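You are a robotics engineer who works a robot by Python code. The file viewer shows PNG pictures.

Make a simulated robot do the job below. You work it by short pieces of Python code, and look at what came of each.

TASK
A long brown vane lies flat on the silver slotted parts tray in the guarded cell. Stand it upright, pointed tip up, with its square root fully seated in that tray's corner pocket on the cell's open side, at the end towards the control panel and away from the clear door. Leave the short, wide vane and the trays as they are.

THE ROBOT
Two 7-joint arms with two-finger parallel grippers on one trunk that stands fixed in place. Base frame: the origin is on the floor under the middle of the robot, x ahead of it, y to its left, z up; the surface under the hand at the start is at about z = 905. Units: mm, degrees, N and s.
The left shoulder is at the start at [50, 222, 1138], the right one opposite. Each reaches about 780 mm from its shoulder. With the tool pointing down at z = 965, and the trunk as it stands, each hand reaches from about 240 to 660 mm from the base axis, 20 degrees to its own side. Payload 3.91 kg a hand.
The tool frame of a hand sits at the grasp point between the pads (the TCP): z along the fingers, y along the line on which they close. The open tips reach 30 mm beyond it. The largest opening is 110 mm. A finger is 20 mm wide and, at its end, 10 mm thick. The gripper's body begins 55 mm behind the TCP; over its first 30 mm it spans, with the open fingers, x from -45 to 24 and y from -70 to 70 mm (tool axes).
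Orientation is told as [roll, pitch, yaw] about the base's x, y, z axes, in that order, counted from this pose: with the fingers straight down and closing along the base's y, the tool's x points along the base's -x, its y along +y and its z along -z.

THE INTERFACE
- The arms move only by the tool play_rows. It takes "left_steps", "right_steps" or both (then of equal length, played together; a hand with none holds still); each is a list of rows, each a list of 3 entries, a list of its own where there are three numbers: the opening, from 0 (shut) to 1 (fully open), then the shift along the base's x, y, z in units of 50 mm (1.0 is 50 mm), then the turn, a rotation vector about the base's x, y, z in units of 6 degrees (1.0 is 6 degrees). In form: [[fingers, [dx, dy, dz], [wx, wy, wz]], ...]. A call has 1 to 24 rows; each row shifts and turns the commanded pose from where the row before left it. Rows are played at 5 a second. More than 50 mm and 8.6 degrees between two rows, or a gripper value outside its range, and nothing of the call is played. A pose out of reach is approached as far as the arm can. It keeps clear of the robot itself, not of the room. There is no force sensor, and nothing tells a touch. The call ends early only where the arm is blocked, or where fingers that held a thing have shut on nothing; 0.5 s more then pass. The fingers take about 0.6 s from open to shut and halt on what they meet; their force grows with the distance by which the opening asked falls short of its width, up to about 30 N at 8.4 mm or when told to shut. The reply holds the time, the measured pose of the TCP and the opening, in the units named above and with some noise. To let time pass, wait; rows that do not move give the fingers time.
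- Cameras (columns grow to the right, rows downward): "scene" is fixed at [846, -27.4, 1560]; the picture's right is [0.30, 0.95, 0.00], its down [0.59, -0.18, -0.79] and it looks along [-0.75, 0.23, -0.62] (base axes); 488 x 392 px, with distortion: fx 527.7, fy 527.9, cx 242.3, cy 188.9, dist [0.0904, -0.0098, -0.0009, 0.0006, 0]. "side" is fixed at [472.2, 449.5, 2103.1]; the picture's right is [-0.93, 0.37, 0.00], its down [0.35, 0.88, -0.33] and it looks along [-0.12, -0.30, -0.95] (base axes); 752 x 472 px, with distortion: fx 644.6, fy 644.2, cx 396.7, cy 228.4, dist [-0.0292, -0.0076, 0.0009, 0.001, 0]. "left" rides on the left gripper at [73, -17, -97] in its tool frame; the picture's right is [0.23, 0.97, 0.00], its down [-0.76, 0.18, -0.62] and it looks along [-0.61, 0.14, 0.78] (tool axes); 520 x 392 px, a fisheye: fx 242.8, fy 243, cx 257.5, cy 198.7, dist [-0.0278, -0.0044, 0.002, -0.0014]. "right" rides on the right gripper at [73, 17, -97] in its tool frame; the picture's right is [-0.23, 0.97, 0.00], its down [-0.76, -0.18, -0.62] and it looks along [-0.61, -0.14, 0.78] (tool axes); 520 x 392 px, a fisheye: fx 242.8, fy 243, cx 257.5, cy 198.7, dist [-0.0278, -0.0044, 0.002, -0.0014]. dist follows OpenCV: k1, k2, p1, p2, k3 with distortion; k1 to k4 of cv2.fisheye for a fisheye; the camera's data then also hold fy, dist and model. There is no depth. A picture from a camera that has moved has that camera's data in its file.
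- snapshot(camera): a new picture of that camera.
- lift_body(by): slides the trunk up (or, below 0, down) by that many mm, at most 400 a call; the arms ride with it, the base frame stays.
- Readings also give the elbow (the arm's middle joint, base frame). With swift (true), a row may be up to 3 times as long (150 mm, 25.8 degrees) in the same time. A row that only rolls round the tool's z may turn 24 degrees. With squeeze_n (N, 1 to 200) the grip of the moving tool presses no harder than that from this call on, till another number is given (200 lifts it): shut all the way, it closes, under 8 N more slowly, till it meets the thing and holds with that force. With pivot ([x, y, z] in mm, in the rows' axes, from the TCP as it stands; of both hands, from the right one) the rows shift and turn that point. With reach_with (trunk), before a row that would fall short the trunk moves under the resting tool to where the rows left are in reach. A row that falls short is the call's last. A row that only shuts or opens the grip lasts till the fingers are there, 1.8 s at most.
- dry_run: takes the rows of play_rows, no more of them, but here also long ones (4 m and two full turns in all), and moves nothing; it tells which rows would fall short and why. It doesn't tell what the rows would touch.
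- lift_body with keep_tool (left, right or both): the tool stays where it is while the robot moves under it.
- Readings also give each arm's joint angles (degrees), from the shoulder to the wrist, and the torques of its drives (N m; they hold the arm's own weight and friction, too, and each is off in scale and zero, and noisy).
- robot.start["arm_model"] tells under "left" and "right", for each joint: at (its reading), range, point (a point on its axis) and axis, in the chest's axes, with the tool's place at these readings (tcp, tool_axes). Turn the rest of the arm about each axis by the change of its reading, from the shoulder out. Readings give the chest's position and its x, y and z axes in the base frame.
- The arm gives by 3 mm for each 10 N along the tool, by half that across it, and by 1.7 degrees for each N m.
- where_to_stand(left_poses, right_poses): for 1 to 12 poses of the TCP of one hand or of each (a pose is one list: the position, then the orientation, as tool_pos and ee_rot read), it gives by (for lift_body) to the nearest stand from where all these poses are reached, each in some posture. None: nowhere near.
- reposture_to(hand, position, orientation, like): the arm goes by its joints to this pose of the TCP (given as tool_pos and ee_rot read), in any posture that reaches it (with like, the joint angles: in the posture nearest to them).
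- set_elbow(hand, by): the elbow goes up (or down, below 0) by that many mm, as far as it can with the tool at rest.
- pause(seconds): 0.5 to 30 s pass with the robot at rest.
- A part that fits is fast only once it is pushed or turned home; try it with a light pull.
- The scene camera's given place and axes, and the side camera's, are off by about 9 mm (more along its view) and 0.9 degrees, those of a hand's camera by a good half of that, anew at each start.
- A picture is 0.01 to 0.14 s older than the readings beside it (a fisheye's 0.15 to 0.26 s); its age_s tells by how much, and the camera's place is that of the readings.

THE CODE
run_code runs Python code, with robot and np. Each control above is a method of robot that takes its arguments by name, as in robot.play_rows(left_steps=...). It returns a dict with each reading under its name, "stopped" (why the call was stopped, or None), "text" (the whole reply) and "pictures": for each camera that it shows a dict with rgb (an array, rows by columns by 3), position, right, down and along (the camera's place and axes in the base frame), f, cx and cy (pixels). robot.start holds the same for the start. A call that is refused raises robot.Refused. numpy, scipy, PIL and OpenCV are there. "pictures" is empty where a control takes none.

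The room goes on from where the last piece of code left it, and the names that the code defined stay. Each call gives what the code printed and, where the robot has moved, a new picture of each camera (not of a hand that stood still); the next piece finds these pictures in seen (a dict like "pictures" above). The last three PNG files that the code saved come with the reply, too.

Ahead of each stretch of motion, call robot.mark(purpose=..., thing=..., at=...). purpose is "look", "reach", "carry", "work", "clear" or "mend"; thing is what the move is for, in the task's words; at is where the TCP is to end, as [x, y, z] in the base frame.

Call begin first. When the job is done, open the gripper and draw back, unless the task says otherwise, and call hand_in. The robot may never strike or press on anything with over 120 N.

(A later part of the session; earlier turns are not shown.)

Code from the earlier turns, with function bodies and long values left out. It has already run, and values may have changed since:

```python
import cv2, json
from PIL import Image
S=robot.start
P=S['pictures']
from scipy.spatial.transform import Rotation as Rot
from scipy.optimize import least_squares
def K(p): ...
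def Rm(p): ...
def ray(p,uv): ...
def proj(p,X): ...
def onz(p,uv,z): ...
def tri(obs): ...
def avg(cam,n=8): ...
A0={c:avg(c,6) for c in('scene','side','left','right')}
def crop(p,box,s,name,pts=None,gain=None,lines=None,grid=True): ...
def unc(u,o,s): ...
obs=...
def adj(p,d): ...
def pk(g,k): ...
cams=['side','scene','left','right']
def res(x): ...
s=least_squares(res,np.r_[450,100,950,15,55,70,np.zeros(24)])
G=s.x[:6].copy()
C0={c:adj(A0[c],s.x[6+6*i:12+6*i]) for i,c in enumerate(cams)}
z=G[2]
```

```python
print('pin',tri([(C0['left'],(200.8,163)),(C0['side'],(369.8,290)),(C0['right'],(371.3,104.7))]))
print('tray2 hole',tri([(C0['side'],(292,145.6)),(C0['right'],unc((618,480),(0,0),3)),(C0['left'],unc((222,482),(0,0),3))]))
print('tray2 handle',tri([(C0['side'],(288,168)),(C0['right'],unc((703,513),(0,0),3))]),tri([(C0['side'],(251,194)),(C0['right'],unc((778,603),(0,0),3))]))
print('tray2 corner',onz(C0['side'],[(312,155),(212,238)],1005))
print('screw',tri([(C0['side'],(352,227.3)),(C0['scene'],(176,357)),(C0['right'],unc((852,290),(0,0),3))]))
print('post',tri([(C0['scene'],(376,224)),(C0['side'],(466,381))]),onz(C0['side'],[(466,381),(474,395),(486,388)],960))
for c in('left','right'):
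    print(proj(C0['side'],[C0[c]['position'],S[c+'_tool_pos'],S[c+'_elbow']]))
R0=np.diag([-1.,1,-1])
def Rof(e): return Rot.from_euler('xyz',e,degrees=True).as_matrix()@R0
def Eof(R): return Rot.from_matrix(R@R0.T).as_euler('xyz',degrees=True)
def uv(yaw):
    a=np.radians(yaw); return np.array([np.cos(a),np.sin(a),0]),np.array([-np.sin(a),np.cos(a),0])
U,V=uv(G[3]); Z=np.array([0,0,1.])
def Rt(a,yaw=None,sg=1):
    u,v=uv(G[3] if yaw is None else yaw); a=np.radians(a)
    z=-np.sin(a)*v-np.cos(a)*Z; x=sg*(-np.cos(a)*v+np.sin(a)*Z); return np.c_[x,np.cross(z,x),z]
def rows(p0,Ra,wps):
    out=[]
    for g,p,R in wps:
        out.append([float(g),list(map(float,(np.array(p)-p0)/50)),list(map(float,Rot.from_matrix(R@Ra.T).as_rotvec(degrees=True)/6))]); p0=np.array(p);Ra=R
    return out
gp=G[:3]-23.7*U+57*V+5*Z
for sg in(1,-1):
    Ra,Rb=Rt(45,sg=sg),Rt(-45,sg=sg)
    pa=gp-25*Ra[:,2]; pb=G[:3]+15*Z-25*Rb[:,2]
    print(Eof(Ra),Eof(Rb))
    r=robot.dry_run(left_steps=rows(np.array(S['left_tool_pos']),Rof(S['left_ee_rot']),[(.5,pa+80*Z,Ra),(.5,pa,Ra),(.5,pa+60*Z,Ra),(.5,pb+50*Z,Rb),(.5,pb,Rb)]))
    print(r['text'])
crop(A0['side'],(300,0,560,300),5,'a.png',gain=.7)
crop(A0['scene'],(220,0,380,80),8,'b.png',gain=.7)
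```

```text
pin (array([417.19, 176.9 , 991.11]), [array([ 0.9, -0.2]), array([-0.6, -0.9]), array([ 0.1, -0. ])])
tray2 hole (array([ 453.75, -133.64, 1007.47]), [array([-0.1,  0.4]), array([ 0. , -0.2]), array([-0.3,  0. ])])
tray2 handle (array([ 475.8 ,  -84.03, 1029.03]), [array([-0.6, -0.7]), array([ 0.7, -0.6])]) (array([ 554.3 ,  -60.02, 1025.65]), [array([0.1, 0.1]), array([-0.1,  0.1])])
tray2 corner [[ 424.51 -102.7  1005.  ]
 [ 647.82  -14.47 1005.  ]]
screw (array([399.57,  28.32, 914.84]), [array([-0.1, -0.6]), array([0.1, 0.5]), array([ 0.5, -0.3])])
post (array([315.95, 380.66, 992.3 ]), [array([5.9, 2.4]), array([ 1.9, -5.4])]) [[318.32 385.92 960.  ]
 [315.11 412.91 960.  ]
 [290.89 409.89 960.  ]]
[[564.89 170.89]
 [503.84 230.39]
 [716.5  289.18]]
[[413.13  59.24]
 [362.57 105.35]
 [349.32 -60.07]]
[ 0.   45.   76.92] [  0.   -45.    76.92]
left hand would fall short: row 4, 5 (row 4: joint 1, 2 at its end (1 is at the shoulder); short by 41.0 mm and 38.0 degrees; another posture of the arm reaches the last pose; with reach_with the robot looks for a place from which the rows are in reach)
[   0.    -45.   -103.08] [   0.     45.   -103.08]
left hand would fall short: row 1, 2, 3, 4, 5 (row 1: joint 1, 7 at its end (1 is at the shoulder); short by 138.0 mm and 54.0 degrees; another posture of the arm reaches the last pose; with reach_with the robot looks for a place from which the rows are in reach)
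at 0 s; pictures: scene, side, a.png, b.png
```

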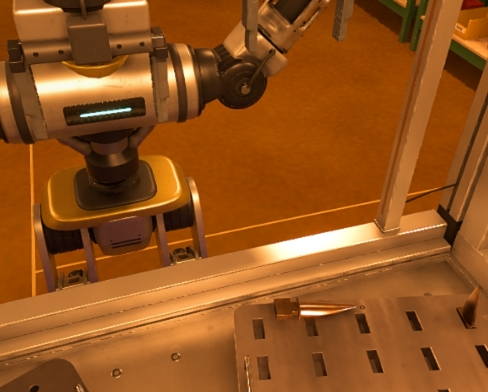

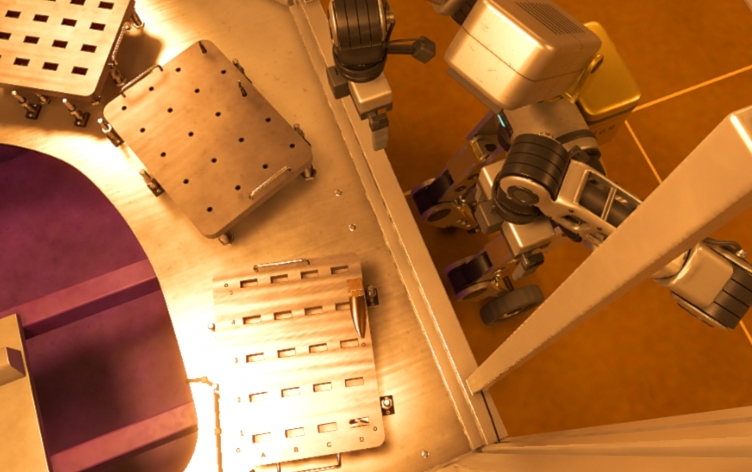

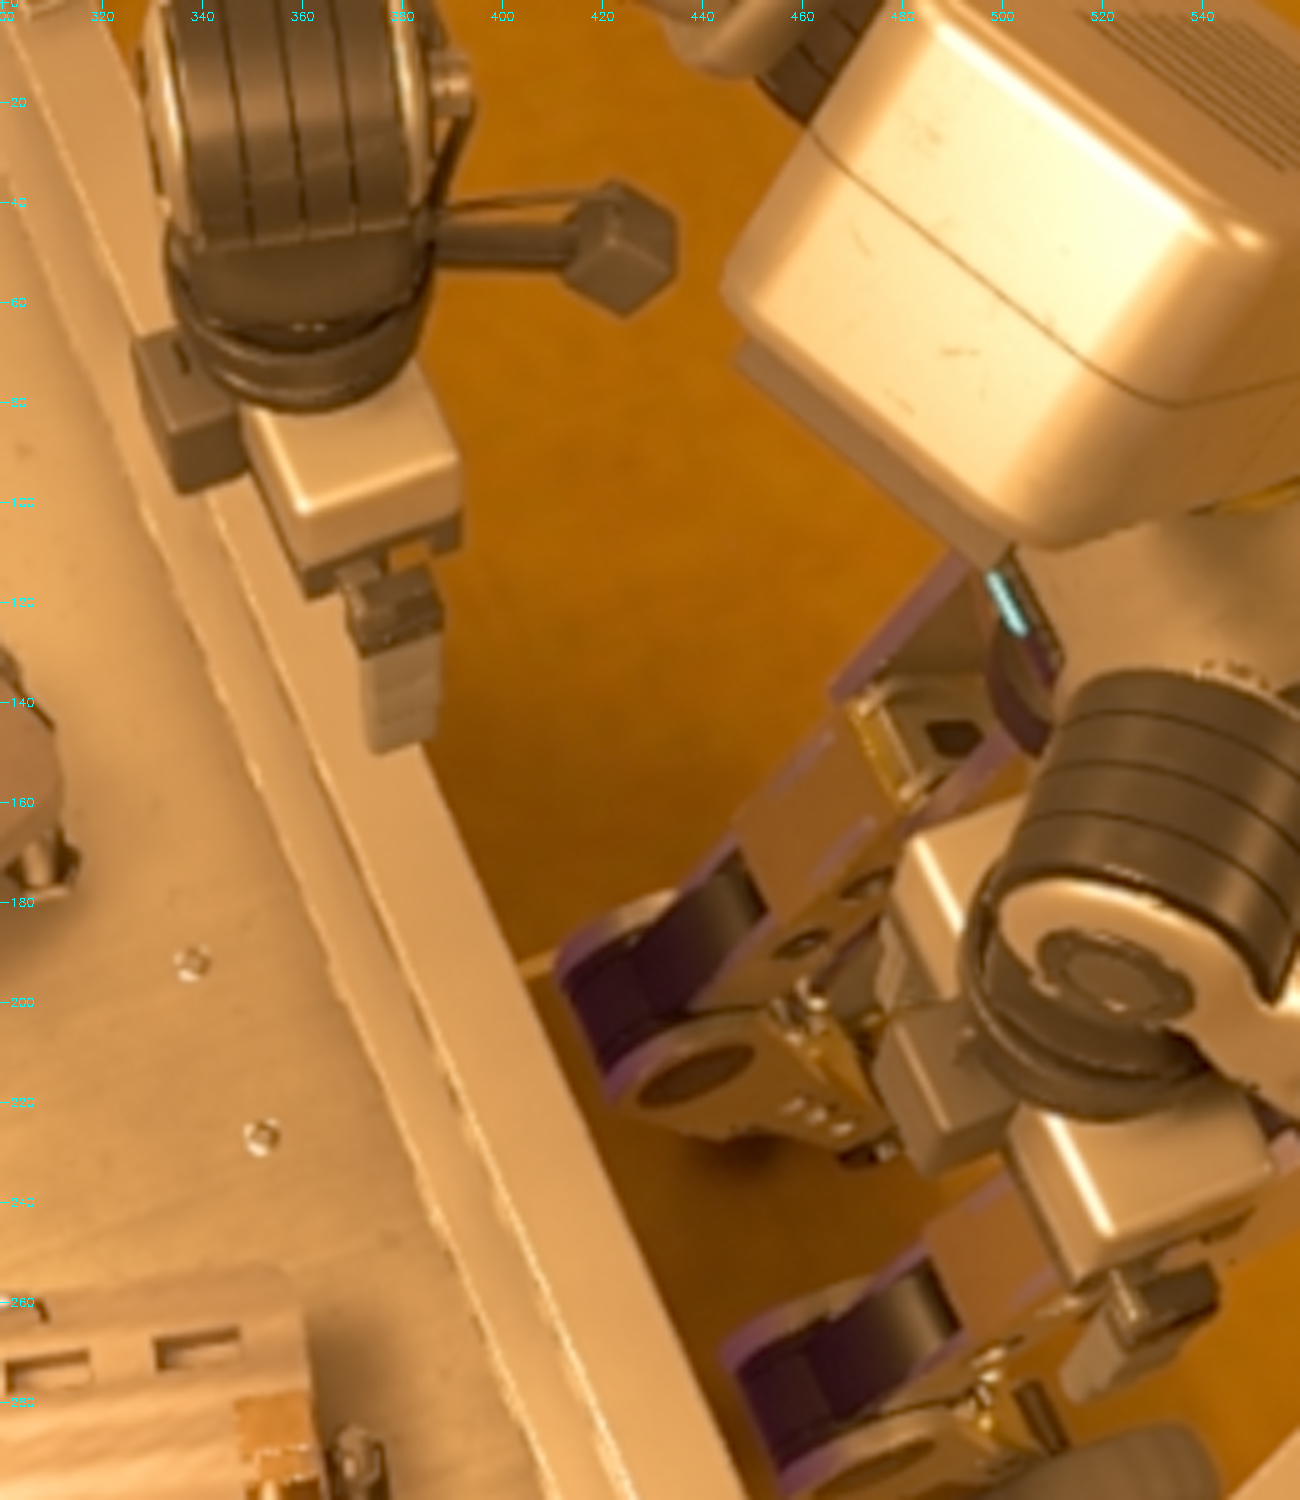

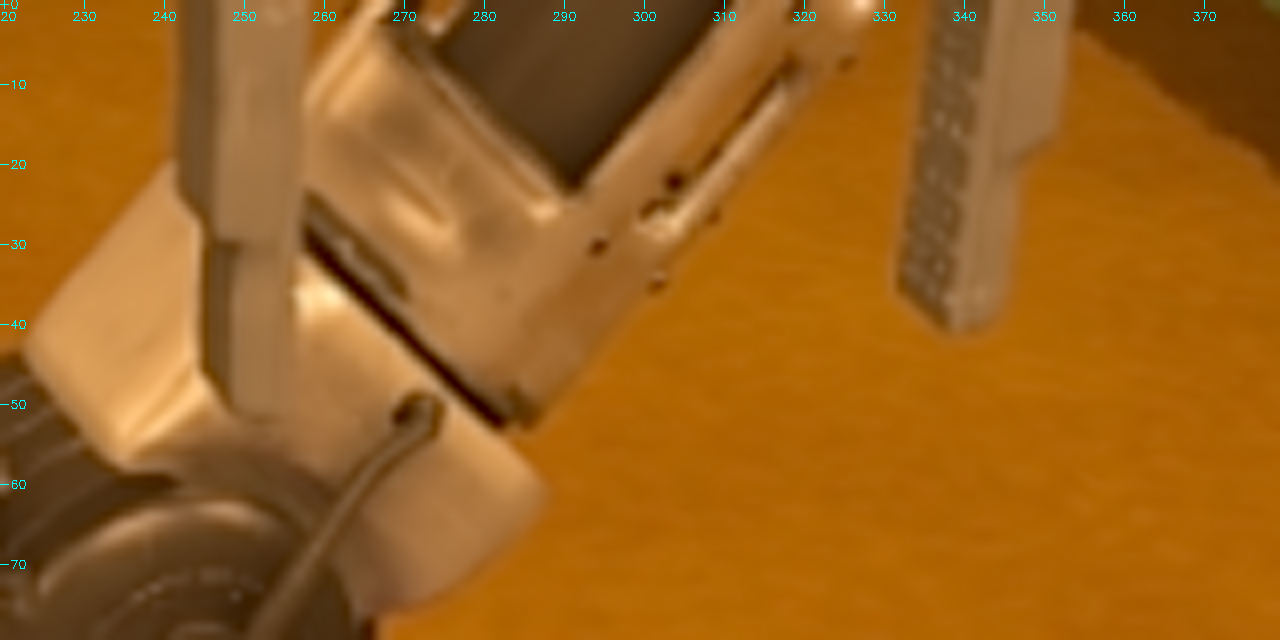

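```python
AM=S['arm_model']
def fk(q,h='left',chest=(0.6,0.8,1138.2)):
    m=AM[h]; R=np.eye(3); t=np.zeros(3); pts=[]
    for i in range(7):
        p=np.array(m['point'][i]); a=np.array(m['axis'][i]); a=a/np.linalg.norm(a)
        pts.append(R@p+t+chest)
        Ri=cv2.Rodrigues(a*np.radians(q[i]-m['at'][i]))[0]
        t=t+R@(p-Ri@p); R=R@Ri
    return R@np.array(m['tcp'])+t+chest,R@np.array(m['tool_axes']).T,np.array(pts)
lo,hi=np.array(AM['left']['range']).T
def elb(p,R,sw,cz):
    Sh=np.array([50.6,223,cz]); W=p-190*R[:,2]; d=np.linalg.norm(W-Sh); n=(W-Sh)/d
    L1,L2=298.3,288.7; a=(L1**2-L2**2+d*d)/(2*d); r=np.sqrt(max(L1**2-a*a,0))
    e1=np.cross(Z,n); e1/=np.linalg.norm(e1); e2=np.cross(n,e1)
    return Sh+a*n+r*(np.cos(np.radians(sw))*e1+np.sin(np.radians(sw))*e2)
def ik(p,R,sw,cz,q0):
    E=elb(p,R,sw,cz)
    def f(q):
        a,b,c=fk(q,chest=(.6,.8,cz)); return np.r_[a-p,300*(b-R).ravel(),.3*(c[3]-E)]
    s=least_squares(f,q0,method='lm'); return s.x,E
def postd(q,cz):
    c=fk(q,chest=(.6,.8,cz))[2]; t=np.linspace(0,1,20)[:,None]
    X=np.r_[c[1]+(c[3]-c[1])*t,c[3]+(c[5]-c[3])*t]; return np.min(np.linalg.norm(X[:,:2]-[305,400],axis=1))
for cz in(1138,1240):
  for name,R,p in(('pick45',Rt(45),gp-25*Rt(45)[:,2]),('pick30',Rt(30),gp-25*Rt(30)[:,2]),('place45',Rt(-45),G[:3]+15*Z-25*Rt(-45)[:,2]),('place45up',Rt(-45),G[:3]+55*Z-25*Rt(-45)[:,2])):
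    q=np.array([90,90,-30,80,0,60,-60.]);print(cz,name)
    for sw in(120,105,90,75,60,45,30,0,-30,-60):
        q,E=ik(p,R,sw,cz,q); print(sw,q.round(),E.round(),'ok' if np.all((q>lo)&(q<hi)) else '--',round(postd(q,cz)))
```

```text
1138 pick45
120 [-11209.    189.  11127.     90.     62.     93.   -151.] [ 286.  186. 1318.] -- 157
105 [-11205.    180.  11138.     90.     52.     84.   -145.] [ 273.  230. 1337.] -- 136
90 [-11202.    170.  11149.     90.     40.     77.   -138.] [ 260.  278. 1344.] -- 106
75 [-11201.    160.  11159.     90.     27.     71.   -129.] [ 247.  327. 1337.] -- 71
60 [-11202.    149.  11171.     90.     12.     67.   -118.] [ 236.  372. 1318.] -- 38
45 [-11205.    139.  11184.     90.     -3.     66.   -106.] [ 228.  411. 1287.] -- 13
30 [-11213.    131.  11200.     90.    -18.     68.    -95.] [ 222.  441. 1248.] -- 8
0 [-11245.    121.  11248.     90.    -44.     79.    -76.] [ 221.  467. 1152.] -- 22
-30 [-11278.    130.  11298.     90.    -66.     97.    -63.] [ 234.  444. 1056.] -- 11
-60 [-11291.    148.  11328.     90.    -85.    118.    -58.] [256. 377. 985.] -- 32
1138 pick30
120 [-11202.    195.  11131.     94.     56.     81.   -146.] [ 258.  156. 1341.] -- 179
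105 [-11198.    185.  11142.     94.     44.     73.   -139.] [ 247.  203. 1361.] -- 161
90 [-11195.    174.  11152.     94.     30.     66.   -129.] [ 238.  254. 1368.] -- 133
75 [-11195.    164.  11163.     94.     15.     62.   -118.] [ 230.  306. 1361.] -- 98
60 [-11196.    153.  11174.     94.     -1.     60.   -105.] [ 225.  354. 1341.] -- 64
45 [-11201.    143.  11186.     94.    -17.     62.    -92.] [ 223.  396. 1310.] -- 36
30 [-11209.    134.  11202.     94.    -32.     67.    -81.] [ 223.  428. 1269.] -- 15
0 [-11240.    124.  11248.     94.    -57.     82.    -65.] [ 233.  457. 1169.] -- 6
-30 [-11273.    132.  11294.     94.    -77.    103.    -56.] [ 251.  433. 1070.] -- 5
-60 [-11286.    151.  11324.     94.    -97.    125.    -55.] [274. 362. 997.] -- 46
1138 place45
120 [-11199.    222.  11701.    286.    526.     71.    -70.] [ 176.   25. 1322.] -- 310
105 [-11201.    213.  11713.    286.    511.     74.    -61.] [ 200.   65. 1342.] -- 306
90 [-11204.    205.  11723.    286.    498.     80.    -53.] [ 227.  106. 1348.] -- 288
75 [-11208.    197.  11734.    286.    485.     87.    -47.] [ 255.  148. 1342.] -- 254
60 [-11214.    190.  11745.    286.    473.     95.    -43.] [ 282.  185. 1322.] -- 216
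45 [-11221.    184.  11756.    286.    462.    103.    -40.] [ 306.  217. 1292.] -- 183
30 [-11229.    180.  11768.    286.    450.    112.    -39.] [ 325.  241. 1252.] -- 160
0 [-11246.    177.  11793.    286.    424.    130.    -44.] [ 346.  258. 1157.] -- 146
-30 [-11263.    182.  11817.    286.    386.    143.    -62.] [ 339.  232. 1061.] -- 169
-60 [-11277.    193.  11840.    286.    337.    144.    -93.] [305. 170. 991.] -- 225
1138 place45up
120 [-11195.    220.  11703.    288.    705.    -76.   -253.] [ 165.   34. 1339.] -- 310
105 [-11196.    211.  11714.    288.    691.    -79.   -244.] [ 187.   74. 1357.] -- 307
90 [-11200.    203.  11725.    288.    678.    -84.   -237.] [ 213.  116. 1364.] -- 288
75 [-11204.    195.  11736.    288.    666.    -91.   -231.] [ 241.  156. 1357.] -- 252
60 [-11210.    189.  11747.    288.    654.    -99.   -226.] [ 269.  192. 1339.] -- 211
45 [-11217.    183.  11758.    288.    643.   -107.   -224.] [ 295.  222. 1309.] -- 178
30 [-11225.    180.  11770.    288.    631.   -116.   -222.] [ 317.  243. 1270.] -- 157
0 [-11242.    178.  11795.    288.    605.   -133.   -227.] [ 344.  256. 1177.] -- 148
-30 [-11258.    183.  11820.    288.    565.   -146.   -247.] [ 344.  226. 1084.] -- 175
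-60 [-11272.    194.  11843.    288.    514.   -146.   -279.] [ 316.  161. 1016.] -- 230
1240 pick45
120 [-11222.    187.  11130.     88.     67.     85.   -159.] [ 321.  197. 1363.] -- 163
105 [-11218.    178.  11141.     88.     56.     75.   -154.] [ 313.  242. 1381.] -- 141
90 [-11216.    168.  11152.     88.     43.     67.   -146.] [ 301.  289. 1388.] -- 106
75 [-11215.    157.  11162.     88.     28.     61.   -137.] [ 288.  336. 1381.] -- 64
60 [-11217.    147.  11174.     88.     11.     58.   -125.] [ 273.  380. 1363.] -- 27
45 [-11221.    138.  11188.     88.     -6.     57.   -113.] [ 258.  416. 1333.] -- 1
30 [-11230.    130.  11205.     88.    -23.     60.   -101.] [ 244.  444. 1294.] -- 15
0 [-11263.    122.  11255.     88.    -52.     73.    -83.] [ 222.  464. 1201.] -- 21
-30 [-11293.    132.  11301.     88.    -75.     92.    -73.] [ 213.  435. 1108.] -- 6
-60 [-11304.    151.  11330.     88.    -96.    113.    -71.] [ 220.  366. 1040.] -- 44
1240 pick30
120 [-11215.    194.  11132.     95.     63.     71.   -154.] [ 299.  162. 1393.] -- 185
105 [-11211.    183.  11143.     95.     50.     62.   -148.] [ 293.  211. 1413.] -- 166
90 [-11209.    173.  11154.     95.     35.     54.   -138.] [ 285.  262. 1420.] -- 133
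75 [-11208.    162.  11164.     95.     17.     49.   -125.] [ 276.  314. 1413.] -- 89
60 [-11210.    151.  11175.     95.     -3.     48.   -110.] [ 266.  362. 1393.] -- 49
45 [-11215.    141.  11188.     95.    -23.     50.    -96.] [ 256.  402. 1361.] -- 21
30 [-11224.    132.  11205.     95.    -40.     56.    -84.] [ 247.  433. 1319.] -- 4
0 [-11257.    124.  11252.     95.    -66.     74.    -69.] [ 233.  458. 1219.] -- 7
-30 [-11289.    133.  11298.     95.    -87.     96.    -64.] [ 227.  430. 1118.] -- 13
-60 [-11301.    153.  11326.     95.   -108.    118.    -67.] [ 232.  356. 1044.] -- 61
1240 place45
120 [-11216.    227.  11334.    287.   -194.     62.    -61.] [ 208.    5. 1369.] -- 310
105 [-11216.    218.  11346.    287.   -210.     65.    -52.] [ 236.   42. 1388.] -- 304
90 [-11218.    209.  11357.    287.   -225.     71.    -44.] [ 264.   82. 1394.] -- 288
75 [-11222.    201.  11367.    287.   -238.     78.    -38.] [ 290.  124. 1388.] -- 261
60 [-11227.    194.  11378.    287.   -251.     86.    -34.] [ 313.  164. 1369.] -- 229
45 [-11233.    188.  11389.    287.   -263.     95.    -32.] [ 331.  199. 1339.] -- 198
30 [-11240.    182.  11401.    287.   -275.    104.    -32.] [ 343.  227. 1300.] -- 173
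0 [-11257.    177.  11425.    287.   -301.    121.    -38.] [ 345.  256. 1206.] -- 147
-30 [-11274.    180.  11450.    287.   -335.    133.    -55.] [ 319.  243. 1112.] -- 158
-60 [-11289.    189.  11474.    287.   -377.    134.    -80.] [ 273.  190. 1043.] -- 212
1240 place45up
120 [-11209.    225.  10257.    286.   -374.    295.   -244.] [ 196.   12. 1393.] -- 310
105 [-11209.    216.  10269.    286.   -389.    292.   -235.] [ 222.   50. 1412.] -- 305
90 [-11212.    208.  10280.    286.   -404.    286.   -227.] [ 250.   92. 1419.] -- 288
75 [-11216.    199.  10290.    286.   -417.    279.   -221.] [ 277.  133. 1412.] -- 258
60 [-11222.    192.  10301.    286.   -429.    271.   -217.] [ 302.  173. 1393.] -- 224
45 [-11228.    186.  10312.    286.   -441.    262.   -215.] [ 322.  207. 1363.] -- 192
30 [-11236.    181.  10324.    286.   -453.    253.   -214.] [ 337.  234. 1323.] -- 167
0 [-11253.    177.  10348.    286.   -479.    235.   -220.] [ 347.  258. 1227.] -- 146
-30 [-11270.    180.  10373.    286.   -515.    223.   -237.] [ 328.  240. 1131.] -- 161
-60 [-11285.    190.  10396.    286.   -559.    222.   -265.] [ 285.  183. 1060.] -- 217
at 0 s; pictures: none, as the robot has not moved
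```

```python
def zero(h):
    m=AM[h]; R=np.eye(3); ax=[]
    for i in range(7):
        a=np.array(m['axis'][i]); a/=np.linalg.norm(a); ax.append(R@a); R=R@cv2.Rodrigues(a*np.radians(-m['at'][i]))[0]
    return np.array(ax),fk(np.zeros(7),h,(0,0,0))
for h in AM: print(zero(h))
```

```text
(array([[ 0., -1.,  0.],
       [ 1.,  0.,  0.],
       [-0., -0.,  1.],
       [ 0., -1., -0.],
       [-0., -0.,  1.],
       [ 0., -1., -0.],
       [ 0., -0.,  1.]]), (array([  50.02,  222.27, -775.61]), array([[-1., -0., -0.],
       [-0.,  1.,  0.],
       [ 0.,  0., -1.]]), array([[  50.  ,  157.8 ,    0.  ],
       [  50.  ,  222.2 ,    0.  ],
       [  50.04,  222.18,  -89.24],
       [  70.06,  222.19, -297.61],
       [  50.07,  222.2 , -389.74],
       [  50.07,  222.24, -585.61],
       [  50.07,  222.25, -640.61]])))
(array([[ 0., -1.,  0.],
       [-1.,  0.,  0.],
       [-0., -0., -1.],
       [-0., -1.,  0.],
       [-0., -0., -1.],
       [ 0., -1.,  0.],
       [ 0., -0., -1.]]), (array([  50.07, -222.27, -775.62]), array([[-1., -0.,  0.],
       [-0.,  1., -0.],
       [-0., -0., -1.]]), array([[  50.  , -157.8 ,    0.  ],
       [  50.  , -222.2 ,    0.  ],
       [  50.02, -222.27,  -89.31],
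       [  70.05, -222.22, -297.63],
       [  50.  , -222.26, -389.76],
       [  50.06, -222.3 , -585.62],
       [  50.08, -222.3 , -640.62]])))
at 0 s; pictures: none, as the robot has not moved
```

```python
def Rx(a): c,s=np.cos(np.radians(a)),np.sin(np.radians(a)); return np.array([[1,0,0],[0,c,-s],[0,s,c]])
def Ry(a): c,s=np.cos(np.radians(a)),np.sin(np.radians(a)); return np.array([[c,0,s],[0,1,0],[-s,0,c]])
def Rz(a): c,s=np.cos(np.radians(a)),np.sin(np.radians(a)); return np.array([[c,-s,0],[s,c,0],[0,0,1]])
wrap=lambda a:(np.array(a)+180)%360-180
My=np.diag([1,-1,1.])
def aik(p,R,sw,cz,h='left'):
    if h=='right': p=My@p; R=My@R@My
    Sh=np.array([50,222.2,cz]); W=p-190*R[:,2]; d=np.linalg.norm(W-Sh); n=(W-Sh)/d
    L1,L2=np.hypot(297.6,20),np.hypot(288,20)
    if d>L1+L2-1: return []
    a=(L1**2-L2**2+d*d)/(2*d); r=np.sqrt(L1**2-a*a)
    e1=np.array([-n[1],n[0],0]); e1/=np.linalg.norm(e1); e2=np.cross(n,e1)
    e=np.cos(np.radians(sw))*e1+np.sin(np.radians(sw))*e2; E=Sh+a*n+r*e
    q4=np.degrees(np.arccos((d*d-L1**2-L2**2)/(2*L1*L2))+np.arctan(20/297.6)+np.arctan(20/288))
    E0=np.array([20,0,-297.6]); W0=E0+Ry(-q4)@[-20,0,-288]; n0=W0/np.linalg.norm(W0); e0=E0-n0*(E0@n0); e0/=np.linalg.norm(e0)
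    M=np.c_[n,e,np.cross(n,e)]@np.c_[n0,e0,np.cross(n0,e0)].T
    q1=-np.degrees(np.arctan2(M[0,2],M[2,2])); q2=np.degrees(np.arcsin(-M[1,2])); q3=np.degrees(np.arctan2(M[1,0],M[1,1]))
    N=(M@Ry(-q4)).T@R@R0.T
    b=np.degrees(np.arccos(np.clip(N[2,2],-1,1))); q5=np.degrees(np.arctan2(N[1,2],N[0,2])); q7=np.degrees(np.arctan2(N[2,1],-N[2,0]))
    out=[]
    for s in((q1,q2,q3),(q1+180,180-q2,q3+180)):
        for w in((q5,-b,q7),(q5+180,b,q7+180)):
            q=wrap([*s,q4,*w]); m=min((q-lo).min(),(hi-q).min())
            if m>0: out.append((q,m,np.array([Sh,E,W])@(My if h=='right' else np.eye(3))))
    return out
tt=np.linspace(0,1,25)[:,None]
def clear(c):
    X=np.r_[c[0]+(c[1]-c[0])*tt,c[1]+(c[2]-c[1])*tt]
    return np.min(np.linalg.norm(X[:,:2]-[305,400],axis=1)), np.min(np.hypot(np.maximum(290-X[:,0],0),np.maximum(X[:,2]-965,0)))
def best(p,R,cz,h='left'):
    B={}
    for sw in range(-180,180,4):
        for q,m,c in aik(p,R,sw,cz,h):
            if m<2: continue
            k=('F' if q[1]>90 else 'N')+('+' if q[2]>0 else '-')+('+' if q[5]>0 else '-'); d=min(clear(c))
            if k not in B or d>B[k][0]: B[k]=(round(d),sw,q.round().astype(int).tolist())
    return B
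for a in(0,15,25,35,45):
    R=Rt(a);print('pick',a)
    for cz in(900,980,1060,1138,1240):
        print('  ',cz,{k:v for k,v in best(gp-25*R[:,2],R,cz).items() if k[2]=='+'})
for a in(15,25,35,45):
    R=Rt(a-90);print('placeA',a)
    for cz in(900,980,1060,1138,1240):
        print('  ',cz,{k:v for k,v in best(G[:3]+30*Z-25*R[:,2],R,cz).items() if k[2]=='+'})
```

```text
pick 0
   900 {'N-+': (140, 52, [155, 17, -142, 66, -29, 101, -78])}
   980 {'N-+': (125, 52, [154, 21, -144, 83, -32, 87, -74]), 'F++': (60, 16, [-47, 145, 74, 83, -57, 104, -57])}
   1060 {'N-+': (101, 48, [148, 26, -143, 94, -39, 76, -67]), 'F++': (62, 28, [-44, 144, 57, 94, -55, 87, -57])}
   1138 {'N-+': (76, 44, [139, 30, -141, 100, -50, 67, -61]), 'F++': (53, 32, [-48, 144, 51, 100, -59, 75, -55])}
   1240 {'N-+': (52, 44, [126, 30, -143, 103, -61, 55, -54]), 'F++': (32, 32, [-61, 143, 49, 103, -71, 64, -50])}
pick 15
   900 {'N-+': (102, 44, [152, 23, -141, 64, -20, 101, -79]), 'N++': (175, 128, [153, -17, 144, 64, 42, 109, -122])}
   980 {'N-+': (86, 44, [152, 29, -144, 81, -24, 86, -78]), 'F++': (62, 28, [-37, 144, 53, 81, -36, 92, -69])}
   1060 {'N-+': (65, 40, [146, 34, -143, 91, -32, 75, -75]), 'F++': (59, 36, [-37, 143, 42, 91, -35, 77, -72])}
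   1138 {'N-+': (51, 40, [138, 37, -144, 98, -38, 64, -73]), 'F++': (51, 40, [-42, 143, 36, 98, -38, 64, -73])}
   1240 {'N-+': (40, -40, [49, 37, -36, 100, -106, 111, -58]), 'F++': (39, 44, [-53, 145, 32, 100, -43, 50, -74])}
pick 25
   900 {'N-+': (79, 40, [151, 27, -142, 64, -14, 100, -81]), 'F++': (49, 12, [-43, 144, 70, 64, -35, 106, -67]), 'N++': (169, 124, [151, -13, 143, 64, 48, 113, -122])}
   980 {'N-+': (62, 40, [150, 33, -145, 79, -18, 86, -82]), 'F++': (51, 32, [-34, 143, 44, 79, -24, 88, -77]), 'N++': (188, 132, [147, -21, 138, 79, 54, 105, -135])}
   1060 {'N-+': (43, 36, [143, 39, -143, 90, -26, 75, -80]), 'F++': (49, 40, [-35, 143, 33, 90, -22, 74, -83])}
   1138 {'N-+': (31, 36, [136, 42, -143, 95, -31, 65, -81]), 'F++': (43, 44, [-40, 143, 29, 95, -23, 62, -87])}
   1240 {'N-+': (44, -48, [43, 35, -25, 97, -103, 111, -63]), 'F++': (33, 48, [-53, 144, 26, 97, -25, 48, -92])}
pick 35
   900 {'N-+': (55, 36, [149, 31, -141, 64, -8, 99, -82]), 'F++': (42, 24, [-37, 144, 52, 64, -17, 100, -75])}
   980 {'N-+': (39, 36, [147, 37, -144, 79, -12, 86, -85]), 'F++': (45, 40, [-31, 145, 32, 79, -9, 85, -87]), 'N++': (170, 132, [143, -18, 135, 79, 60, 111, -137])}
   1060 {'N-+': (21, 32, [140, 43, -141, 88, -20, 76, -85]), 'F++': (38, 44, [-34, 144, 26, 88, -9, 73, -93]), 'N++': (175, 132, [138, -20, 137, 88, 62, 102, -145])}
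   1138 {'N-+': (13, -44, [57, 41, -29, 93, -82, 111, -56]), 'F++': (33, 48, [-41, 144, 22, 93, -9, 63, -100]), 'N++': (180, 132, [130, -20, 139, 93, 66, 93, -152])}
   1240 {'N-+': (40, -52, [40, 34, -19, 93, -98, 110, -67]), 'F++': (26, 52, [-54, 144, 21, 93, -8, 51, -108]), 'N++': (185, 136, [116, -20, 138, 93, 76, 87, -160])}
pick 45
   900 {'N-+': (37, 36, [148, 34, -144, 65, 1, 97, -85]), 'F++': (33, 32, [-34, 144, 40, 65, -2, 97, -83])}
   980 {'N-+': (18, 32, [144, 41, -143, 78, -7, 86, -87]), 'F++': (33, 44, [-31, 145, 25, 78, 3, 86, -95]), 'N++': (150, 124, [142, -11, 140, 78, 62, 113, -136])}
   1060 {'N-+': (20, -16, [89, 55, -68, 86, -50, 93, -64]), 'F++': (27, 48, [-36, 144, 20, 86, 3, 75, -103]), 'N++': (165, 136, [131, -18, 131, 86, 70, 112, -149])}
   1138 {'N-+': (22, -8, [84, 58, -77, 89, -50, 84, -72]), 'F++': (24, 52, [-43, 144, 17, 89, 4, 66, -112]), 'N++': (172, 140, [121, -20, 130, 89, 75, 107, -156])}
   1240 {'N-+': (45, -60, [36, 29, -10, 88, -96, 113, -71]), 'F++': (19, 56, [-58, 145, 18, 88, 7, 58, -122]), 'N++': (177, 148, [105, -21, 126, 88, 87, 104, -163])}
placeA 15
   900 {'N-+': (128, 88, [153, -20, -144, 70, -69, 112, -69])}
   980 {'N-+': (128, 84, [147, -20, -143, 79, -68, 109, -55])}
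   1060 {'N-+': (128, 76, [137, -20, -141, 83, -71, 109, -42])}
   1138 {'N-+': (128, 68, [124, -20, -141, 82, -75, 109, -32])}
   1240 {'N-+': (128, 60, [106, -21, -145, 76, -82, 109, -24])}
placeA 25
   900 {'N-+': (163, 88, [154, -18, -144, 66, -62, 110, -71])}
   980 {'N-+': (163, 84, [150, -17, -143, 77, -61, 105, -57])}
   1060 {'N-+': (163, 80, [142, -18, -143, 83, -62, 101, -45])}
   1138 {'N-+': (163, 76, [132, -20, -145, 85, -65, 97, -35])}
   1240 {'N-+': (163, 64, [113, -19, -145, 81, -75, 98, -25])}
placeA 35
   900 {'N-+': (177, 84, [154, -14, -143, 63, -57, 110, -73])}
   980 {'N-+': (196, 64, [144, -6, -129, 76, -68, 112, -54])}
   1060 {'N-+': (196, 52, [132, -2, -124, 84, -75, 112, -41])}
   1138 {'N-+': (196, 44, [121, -1, -123, 87, -82, 111, -31])}
   1240 {'N-+': (196, 32, [103, -1, -121, 85, -95, 112, -24])}
placeA 45
   900 {'N-+': (180, 84, [155, -12, -145, 59, -48, 109, -75])}
   980 {'N-+': (215, 80, [153, -10, -143, 75, -49, 99, -62])}
   1060 {'N-+': (224, 80, [148, -11, -144, 84, -49, 89, -53])}
   1138 {'N-+': (224, 76, [140, -12, -145, 89, -54, 83, -42])}
   1240 {'N-+': (224, 68, [125, -13, -145, 89, -65, 79, -30])}
at 0 s; pictures: none, as the robot has not moved
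```

```python
print('right post',onz(C0['right'],[unc((180,403),(0,0),3),unc((205,445),(0,0),3)],960))
D5=G[:3].copy()
g1=D5-23.7*U+43*V+2*Z
def tcp(g,R,d=28): return g-d*R[:,2]
for psi in(75,90):
  for a in(45,):
    R1=Rt(-10); R2=Rt(-10,G[3]+psi); R3=Rt(a,G[3]+psi); R4=Rt(a-90)
    g2=D5+35*U+33*V+2*Z; g3=g2+12*uv(G[3]+psi)[1]+6*Z; g4=D5+12*Z
    L=[(tcp(g1,R1)+80*Z,R1),(tcp(g1,R1),R1),(tcp(g1,R1)+25*Z,R1),(tcp(g2,R2)+25*Z,R2),(tcp(g2,R2),R2),(tcp(g3,R3),R3),(tcp(g3,R3)+50*Z,R3),(tcp(g4,R4)+45*Z,R4),(tcp(g4,R4),R4)]
    print(psi,a,robot.dry_run(right_steps=rows(np.array(S['right_tool_pos']),Rof(S['right_ee_rot']),[(.5,p,R) for p,R in L]))['text'])
    for i in(1,4,5,8):
        p,R=L[i]
        print(i,p.round(),[(sw,q.round().astype(int).tolist()) for sw in(0,30,60) for q,m,c in aik(p,R,sw,1138,'right') if q[5]>0])
```

```text
right post [[ 295.08 -486.1   960.  ]
 [ 338.21 -481.93  960.  ]]
75 45 right hand would fall short: row 1, 2, 3, 4, 5, 6, 7, 8, 9 (row 1: joint 7 at its end (1 is at the shoulder); short by 36.0 mm and 11.0 degrees; another posture of the arm reaches the last pose; with reach_with the robot looks for a place from which the rows are in reach)
1 [ 440.  170. 1037.] [(30, [113, -16, -106, 58, -58, 74, 171]), (60, [126, -22, -128, 58, -27, 64, 160])]
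4 [ 500.  149. 1037.] []
5 [ 468.  167. 1035.] []
8 [ 450.  108. 1039.] [(30, [116, 14, -115, 96, -58, 27, 170]), (60, [134, 1, -138, 96, 17, 18, 111])]
90 45 right hand would fall short: row 1, 2, 3, 4, 5, 6, 7, 8, 9 (row 1: joint 7 at its end (1 is at the shoulder); short by 36.0 mm and 11.0 degrees; another posture of the arm reaches the last pose; with reach_with the robot looks for a place from which the rows are in reach)
1 [ 440.  170. 1037.] [(30, [113, -16, -106, 58, -58, 74, 171]), (60, [126, -22, -128, 58, -27, 64, 160])]
4 [ 500.  151. 1037.] []
5 [ 465.  159. 1035.] [(0, [93, -21, -87, 71, -132, 102, 98]), (30, [111, -22, -105, 71, -107, 87, 107])]
8 [ 450.  108. 1039.] [(30, [116, 14, -115, 96, -58, 27, 170]), (60, [134, 1, -138, 96, 17, 18, 111])]
at 0 s; pictures: scene, side
```

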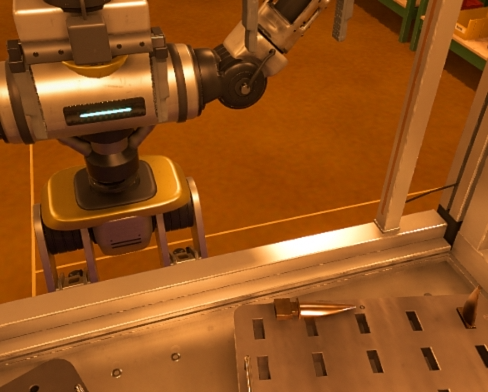

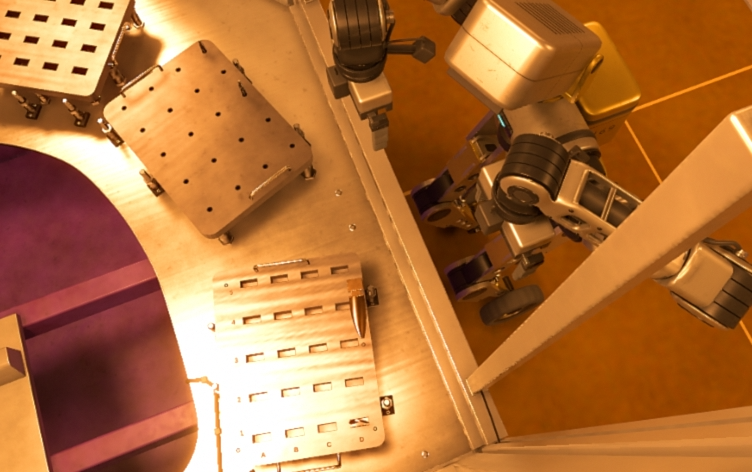

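```python
def bm(p,R,cz=1138):
    L=[(round(m),sw,q.round().astype(int).tolist(),c[1].round().tolist()) for sw in range(-40,100,5) for q,m,c in aik(p,R,sw,cz,'right') if q[5]>0]
    return max(L) if L else None
for a in(0,-5,-10,-15): R=Rt(a,sg=-1); print('g1',a,bm(tcp(g1,R),R))
g2=D5+5*U+30*V+2*Z
for psi in(80,90,100,110):
    for a in(-5,-10): R=Rt(a,G[3]+psi,-1); print('g2',psi,a,bm(tcp(g2,R),R))
    for a in(35,45):
        R=Rt(a,G[3]+psi,-1); g3=g2+12*uv(G[3]+psi)[1]+6*Z; print('g3',psi,a,bm(tcp(g3,R),R))
for a in(35,45): R=Rt(a-90,sg=-1); print('g4',a,bm(tcp(D5+12*Z,R),R))
```

```text
g1 0 None
g1 -5 (4, 15, [106, -19, -95, 50, -72, 87, -8], [315.0, -105.0, 1210.0])
g1 -10 (9, 15, [106, -14, -95, 58, -71, 81, -5], [323.0, -129.0, 1214.0])
g1 -15 (13, 20, [109, -10, -99, 65, -67, 72, -4], [325.0, -150.0, 1227.0])
g2 80 -5 None
g2 80 -10 None
g3 80 35 None
g3 80 45 None
g2 90 -5 None
g2 90 -10 None
g3 90 35 (3, 20, [108, -20, -97, 71, -104, 92, -76], [310.0, -100.0, 1219.0])
g3 90 45 (2, 10, [100, -21, -92, 75, -123, 101, -74], [316.0, -95.0, 1182.0])
g2 100 -5 None
g2 100 -10 None
g3 100 35 (8, 20, [108, -15, -97, 78, -105, 87, -82], [318.0, -124.0, 1224.0])
g3 100 45 (7, 20, [107, -16, -98, 84, -116, 90, -75], [319.0, -120.0, 1216.0])
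g2 110 -5 None
g2 110 -10 None
g3 110 35 (13, 15, [105, -10, -94, 85, -109, 84, -90], [329.0, -149.0, 1214.0])
g3 110 45 (13, 15, [104, -10, -95, 91, -122, 87, -82], [331.0, -149.0, 1205.0])
g4 35 (43, 15, [103, 22, -104, 101, -78, 24, -2], [327.0, -317.0, 1196.0])
g4 45 (42, 5, [97, 19, -92, 96, -83, 44, 0], [336.0, -299.0, 1174.0])
at 0 s; pictures: none, as the robot has not moved
```

```python
print('edge',(onz(C0['side'],[(360.3,263),(366.5,306),(371.5,340)],G[2])-D5)@np.c_[U,V])
g1=D5-23.7*U+42*V+2*Z
for psi,u,v,a in((90,-5,26,40),(100,-5,26,40),(100,-5,26,45),(100,0,28,45),(110,-5,28,45)):
    R1=Rt(-5,sg=-1); R2=Rt(-5,G[3]+psi,-1); R3=Rt(a,G[3]+psi,-1); R4=Rt(a-90,sg=-1)
    g2=D5+u*U+v*V+2*Z; g3=g2+12*uv(G[3]+psi)[1]+6*Z; g4=D5+12*Z
    L=[(tcp(g1,R1)+70*Z,R1),(tcp(g1,R1),R1),(tcp(g1,R1)+20*Z,R1),(tcp(g2,R2)+20*Z,R2),(tcp(g2,R2),R2),(tcp(g3,R3),R3),(tcp(g3,R3)+50*Z,R3),(tcp(g4,R4)+45*Z,R4),(tcp(g4,R4),R4)]
    print(psi,u,v,a,robot.dry_run(right_steps=rows(np.array(S['right_tool_pos']),Rof(S['right_ee_rot']),[(.5,p,R) for p,R in L]))['text'])
    for i in(0,1,3,4,5,6): print('   ',i,bm(*L[i]),bm(*L[i],1200))
```

```text
edge [[-38.44  -5.71]
 [-38.53  72.91]
 [-38.74 132.71]]
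90 -5 26 40 right hand would fall short: row 1, 4 (row 1: the arm would meet the robot's body; short by 6.0 mm and 3.0 degrees; another posture of the arm reaches the last pose; with reach_with the robot looks for a place from which the rows are in reach)
    0 (1, 25, [116, -22, -98, 41, -60, 92, -14], [292.0, -91.0, 1252.0]) (4, 20, [108, -19, -98, 49, -67, 86, -9], [311.0, -104.0, 1284.0])
    1 (4, 20, [108, -19, -98, 50, -67, 85, -9], [312.0, -105.0, 1219.0]) (5, 15, [100, -18, -99, 54, -75, 81, -6], [323.0, -110.0, 1243.0])
    3 None (1, 15, [100, -22, -99, 39, -70, 91, -107], [314.0, -91.0, 1244.0])
    4 None (1, 20, [100, -22, -104, 40, -65, 87, -107], [315.0, -91.0, 1241.0])
    5 (3, 15, [104, -20, -94, 76, -113, 98, -73], [314.0, -100.0, 1203.0]) (3, 0, [88, -20, -92, 77, -129, 101, -73], [322.0, -100.0, 1191.0])
    6 (3, 25, [115, -20, -95, 73, -102, 95, -75], [297.0, -100.0, 1252.0]) (3, 10, [100, -20, -92, 76, -118, 100, -73], [318.0, -100.0, 1245.0])
100 -5 26 40 right hand would fall short: row 1, 4, 5 (row 1: the arm would meet the robot's body; short by 6.0 mm and 3.0 degrees; another posture of the arm reaches the last pose; with reach_with the robot looks for a place from which the rows are in reach)
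    0 (1, 25, [116, -22, -98, 41, -60, 92, -14], [292.0, -91.0, 1252.0]) (4, 20, [108, -19, -98, 49, -67, 86, -9], [311.0, -104.0, 1284.0])
    1 (4, 20, [108, -19, -98, 50, -67, 85, -9], [312.0, -105.0, 1219.0]) (5, 15, [100, -18, -99, 54, -75, 81, -6], [323.0, -110.0, 1243.0])
    3 None None
    4 None (0, 10, [96, -23, -96, 38, -75, 91, -116], [315.0, -88.0, 1227.0])
    5 (8, 15, [105, -15, -94, 84, -114, 92, -78], [323.0, -125.0, 1207.0]) (8, 5, [92, -15, -95, 84, -127, 94, -77], [332.0, -124.0, 1207.0])
    6 (8, 30, [119, -15, -98, 81, -99, 86, -79], [297.0, -124.0, 1273.0]) (8, 15, [103, -15, -95, 84, -115, 92, -77], [324.0, -124.0, 1263.0])
100 -5 26 45 right hand would fall short: row 1, 4, 5 (row 1: the arm would meet the robot's body; short by 6.0 mm and 3.0 degrees; another posture of the arm reaches the last pose; with reach_with the robot looks for a place from which the rows are in reach)
    0 (1, 25, [116, -22, -98, 41, -60, 92, -14], [292.0, -91.0, 1252.0]) (4, 20, [108, -19, -98, 49, -67, 86, -9], [311.0, -104.0, 1284.0])
    1 (4, 20, [108, -19, -98, 50, -67, 85, -9], [312.0, -105.0, 1219.0]) (5, 15, [100, -18, -99, 54, -75, 81, -6], [323.0, -110.0, 1243.0])
    3 None None
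    4 None (0, 10, [96, -23, -96, 38, -75, 91, -116], [315.0, -88.0, 1227.0])
    5 (7, 20, [107, -16, -97, 86, -116, 91, -73], [319.0, -120.0, 1218.0]) (7, 10, [94, -16, -99, 86, -129, 94, -72], [329.0, -119.0, 1217.0])
    6 (8, 20, [112, -15, -92, 84, -112, 94, -78], [312.0, -124.0, 1241.0]) (7, 20, [106, -16, -99, 87, -117, 91, -72], [320.0, -119.0, 1274.0])
100 0 28 45 right hand would fall short: row 1, 4, 5 (row 1: the arm would meet the robot's body; short by 6.0 mm and 3.0 degrees; another posture of the arm reaches the last pose; with reach_with the robot looks for a place from which the rows are in reach)
    0 (1, 25, [116, -22, -98, 41, -60, 92, -14], [292.0, -91.0, 1252.0]) (4, 20, [108, -19, -98, 49, -67, 86, -9], [311.0, -104.0, 1284.0])
    1 (4, 20, [108, -19, -98, 50, -67, 85, -9], [312.0, -105.0, 1219.0]) (5, 15, [100, -18, -99, 54, -75, 81, -6], [323.0, -110.0, 1243.0])
    3 None None
    4 None None
    5 (7, 20, [107, -16, -98, 85, -116, 91, -74], [319.0, -120.0, 1217.0]) (7, 10, [94, -16, -99, 85, -129, 93, -73], [329.0, -119.0, 1216.0])
    6 (8, 20, [111, -15, -93, 83, -113, 93, -79], [312.0, -124.0, 1240.0]) (7, 20, [106, -16, -99, 85, -117, 90, -73], [320.0, -119.0, 1273.0])
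110 -5 28 45 right hand would fall short: row 1, 4, 5 (row 1: the arm would meet the robot's body; short by 6.0 mm and 3.0 degrees; another posture of the arm reaches the last pose; with reach_with the robot looks for a place from which the rows are in reach)
    0 (1, 25, [116, -22, -98, 41, -60, 92, -14], [292.0, -91.0, 1252.0]) (4, 20, [108, -19, -98, 49, -67, 86, -9], [311.0, -104.0, 1284.0])
    1 (4, 20, [108, -19, -98, 50, -67, 85, -9], [312.0, -105.0, 1219.0]) (5, 15, [100, -18, -99, 54, -75, 81, -6], [323.0, -110.0, 1243.0])
    3 None None
    4 None None
    5 (13, 10, [100, -10, -92, 93, -125, 91, -83], [335.0, -149.0, 1189.0]) (13, 0, [87, -10, -93, 93, -138, 93, -83], [339.0, -148.0, 1184.0])
    6 (13, 25, [116, -10, -96, 91, -110, 84, -82], [312.0, -149.0, 1261.0]) (13, 5, [95, -10, -91, 93, -129, 93, -84], [338.0, -149.0, 1227.0])
at 0 s; pictures: scene, side
```

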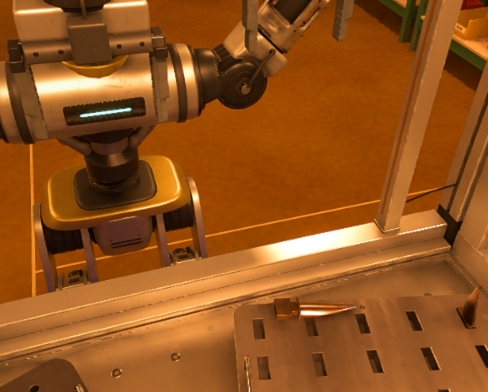

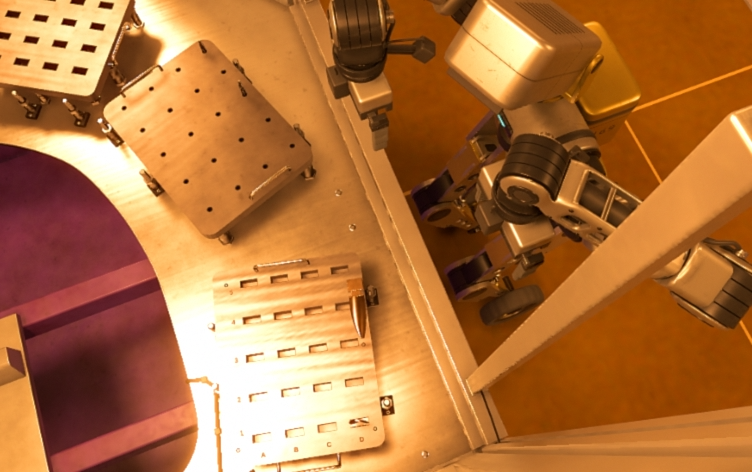

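```python
print('edge v',(onz(C0['scene'],[(234.5,315),(236,350),(238.5,388)],G[2])-D5)@np.c_[U,V])
for a1,psi,u,v,a in((-8,90,-3,0,45),(-8,90,-6,18,45),(-6,90,-6,18,45),(-6,95,-6,18,45)):
    Rh=Rt(-15,sg=-1);R1=Rt(a1,sg=-1); R2=Rt(a1,G[3]+psi,-1); R3=Rt(a,G[3]+psi,-1); R4=Rt(a-90,sg=-1)
    g2=D5+u*U+v*V+2*Z; g3=g2+12*uv(G[3]+psi)[1]+6*Z; g4=D5+12*Z
    L=[(tcp(g1,Rh)+45*Z,Rh),(tcp(g1,R1),R1),(tcp(g1,R1)+15*Z,R1),(tcp(g2,R2)+15*Z,R2),(tcp(g2,R2),R2),(tcp(g3,R3),R3),(tcp(g3,R3)+50*Z,R3),(tcp(g4,R4)+45*Z,R4),(tcp(g4,R4),R4)]
    r=robot.dry_run(right_steps=rows(np.array(S['right_tool_pos']),Rof(S['right_ee_rot']),[(.5,p,R) for p,R in L]))
    print(a1,psi,u,v,a,r['text'])
    print([ (bm(*L[i]) or [None])[0] for i in range(9)])
print(r.keys())
```

```text
edge v [[-23.28 -28.59]
 [ 28.35 -30.25]
 [ 77.44 -30.84]]
-8 90 -3 0 45 right hand would fall short: row 6 (row 6: the arm would meet the robot's body; short by 4.0 mm and 6.0 degrees; another posture of the arm reaches the last pose; with reach_with the robot looks for a place from which the rows are in reach)
[12, 7, 7, 6, 7, 7, 7, 41, 42]
-8 90 -6 18 45 right hand would fall short: row 6 (row 6: the arm would meet the robot's body; short by 11.0 mm and 16.0 degrees; another posture of the arm reaches the last pose; with reach_with the robot looks for a place from which the rows are in reach)
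[12, 7, 7, 0, 1, 3, 4, 41, 42]
-6 90 -6 18 45 right hand would fall short: row 6 (row 6: the arm would meet the robot's body; short by 10.0 mm and 15.0 degrees; another posture of the arm reaches the last pose; with reach_with the robot looks for a place from which the rows are in reach)
[12, 5, 5, 1, 2, 3, 4, 41, 42]
-6 95 -6 18 45 right hand would fall short: row 6 (row 6: the arm would meet the robot's body; short by 4.0 mm and 5.0 degrees; another posture of the arm reaches the last pose; with reach_with the robot looks for a place from which the rows are in reach)
[12, 5, 5, 1, 1, 6, 6, 41, 42]
dict_keys(['stopped', 'text', 'right hand would fall short', 'pictures'])
at 0 s; pictures: scene, side
```

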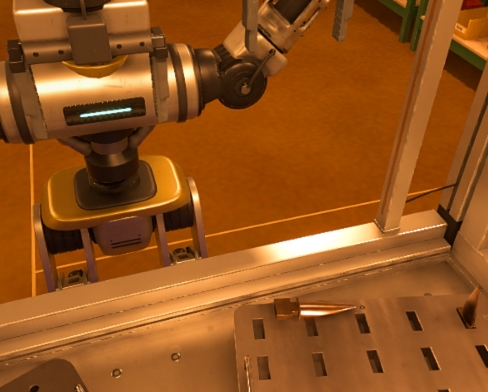

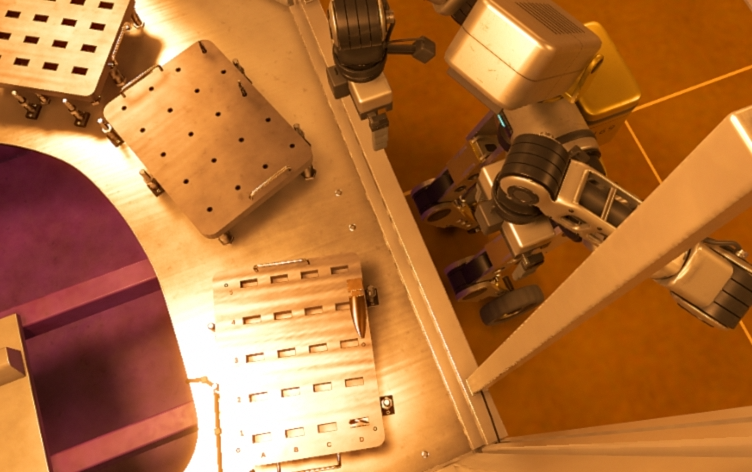

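```python
for a1,psi,u,v,a in((-8,100,-3,0,45),(-8,105,-3,0,50),(-6,105,-6,20,45),(-6,110,-6,20,50),(-6,105,-4,22,45)):
    Rh=Rt(-15,sg=-1);R1=Rt(a1,sg=-1); R2=Rt(a1,G[3]+psi,-1); R3=Rt(a,G[3]+psi,-1); R4=Rt(a-90,sg=-1)
    g2=D5+u*U+v*V+2*Z; g3=g2+12*uv(G[3]+psi)[1]+6*Z; g4=D5+12*Z
    L=[(tcp(g1,Rh)+45*Z,Rh),(tcp(g1,R1),R1),(tcp(g1,R1)+15*Z,R1),(tcp(g2,R2)+15*Z,R2),(tcp(g2,R2),R2),(tcp(g3,R3),R3),(tcp(g3,R3)+50*Z,R3),(tcp(g4,R4)+45*Z,R4),(tcp(g4,R4),R4)]
    r=robot.dry_run(right_steps=rows(np.array(S['right_tool_pos']),Rof(S['right_ee_rot']),[(.5,p,R) for p,R in L]))
    print(a1,psi,u,v,a,r['text'])
    print([ (bm(*L[i]) or [None])[0] for i in range(9)])
```

```text
-8 100 -3 0 45 every row is in reach
[12, 7, 7, 4, 5, 12, 13, 41, 42]
-8 105 -3 0 50 every row is in reach
[12, 7, 7, 4, 4, 14, 15, 39, 39]
-6 105 -6 20 45 right hand would fall short: row 4 (row 4: joint 2 at its end (1 is at the shoulder); short by 1.0 mm and 5.0 degrees; another posture of the arm reaches the last pose; with reach_with the robot looks for a place from which the rows are in reach)
[12, 5, 5, None, None, 11, 12, 41, 42]
-6 110 -6 20 50 right hand would fall short: row 4, 5 (row 4: joint 2 at its end (1 is at the shoulder); short by 2.0 mm and 11.0 degrees; another posture of the arm reaches the last pose; with reach_with the robot looks for a place from which the rows are in reach)
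[12, 5, 5, None, None, 14, 14, 39, 39]
-6 105 -4 22 45 right hand would fall short: row 4, 5 (row 4: joint 2 at its end (1 is at the shoulder); short by 3.0 mm and 14.0 degrees; another posture of the arm reaches the last pose; with reach_with the robot looks for a place from which the rows are in reach)
[12, 5, 5, None, None, 11, 11, 41, 42]
at 0 s; pictures: scene, side
```

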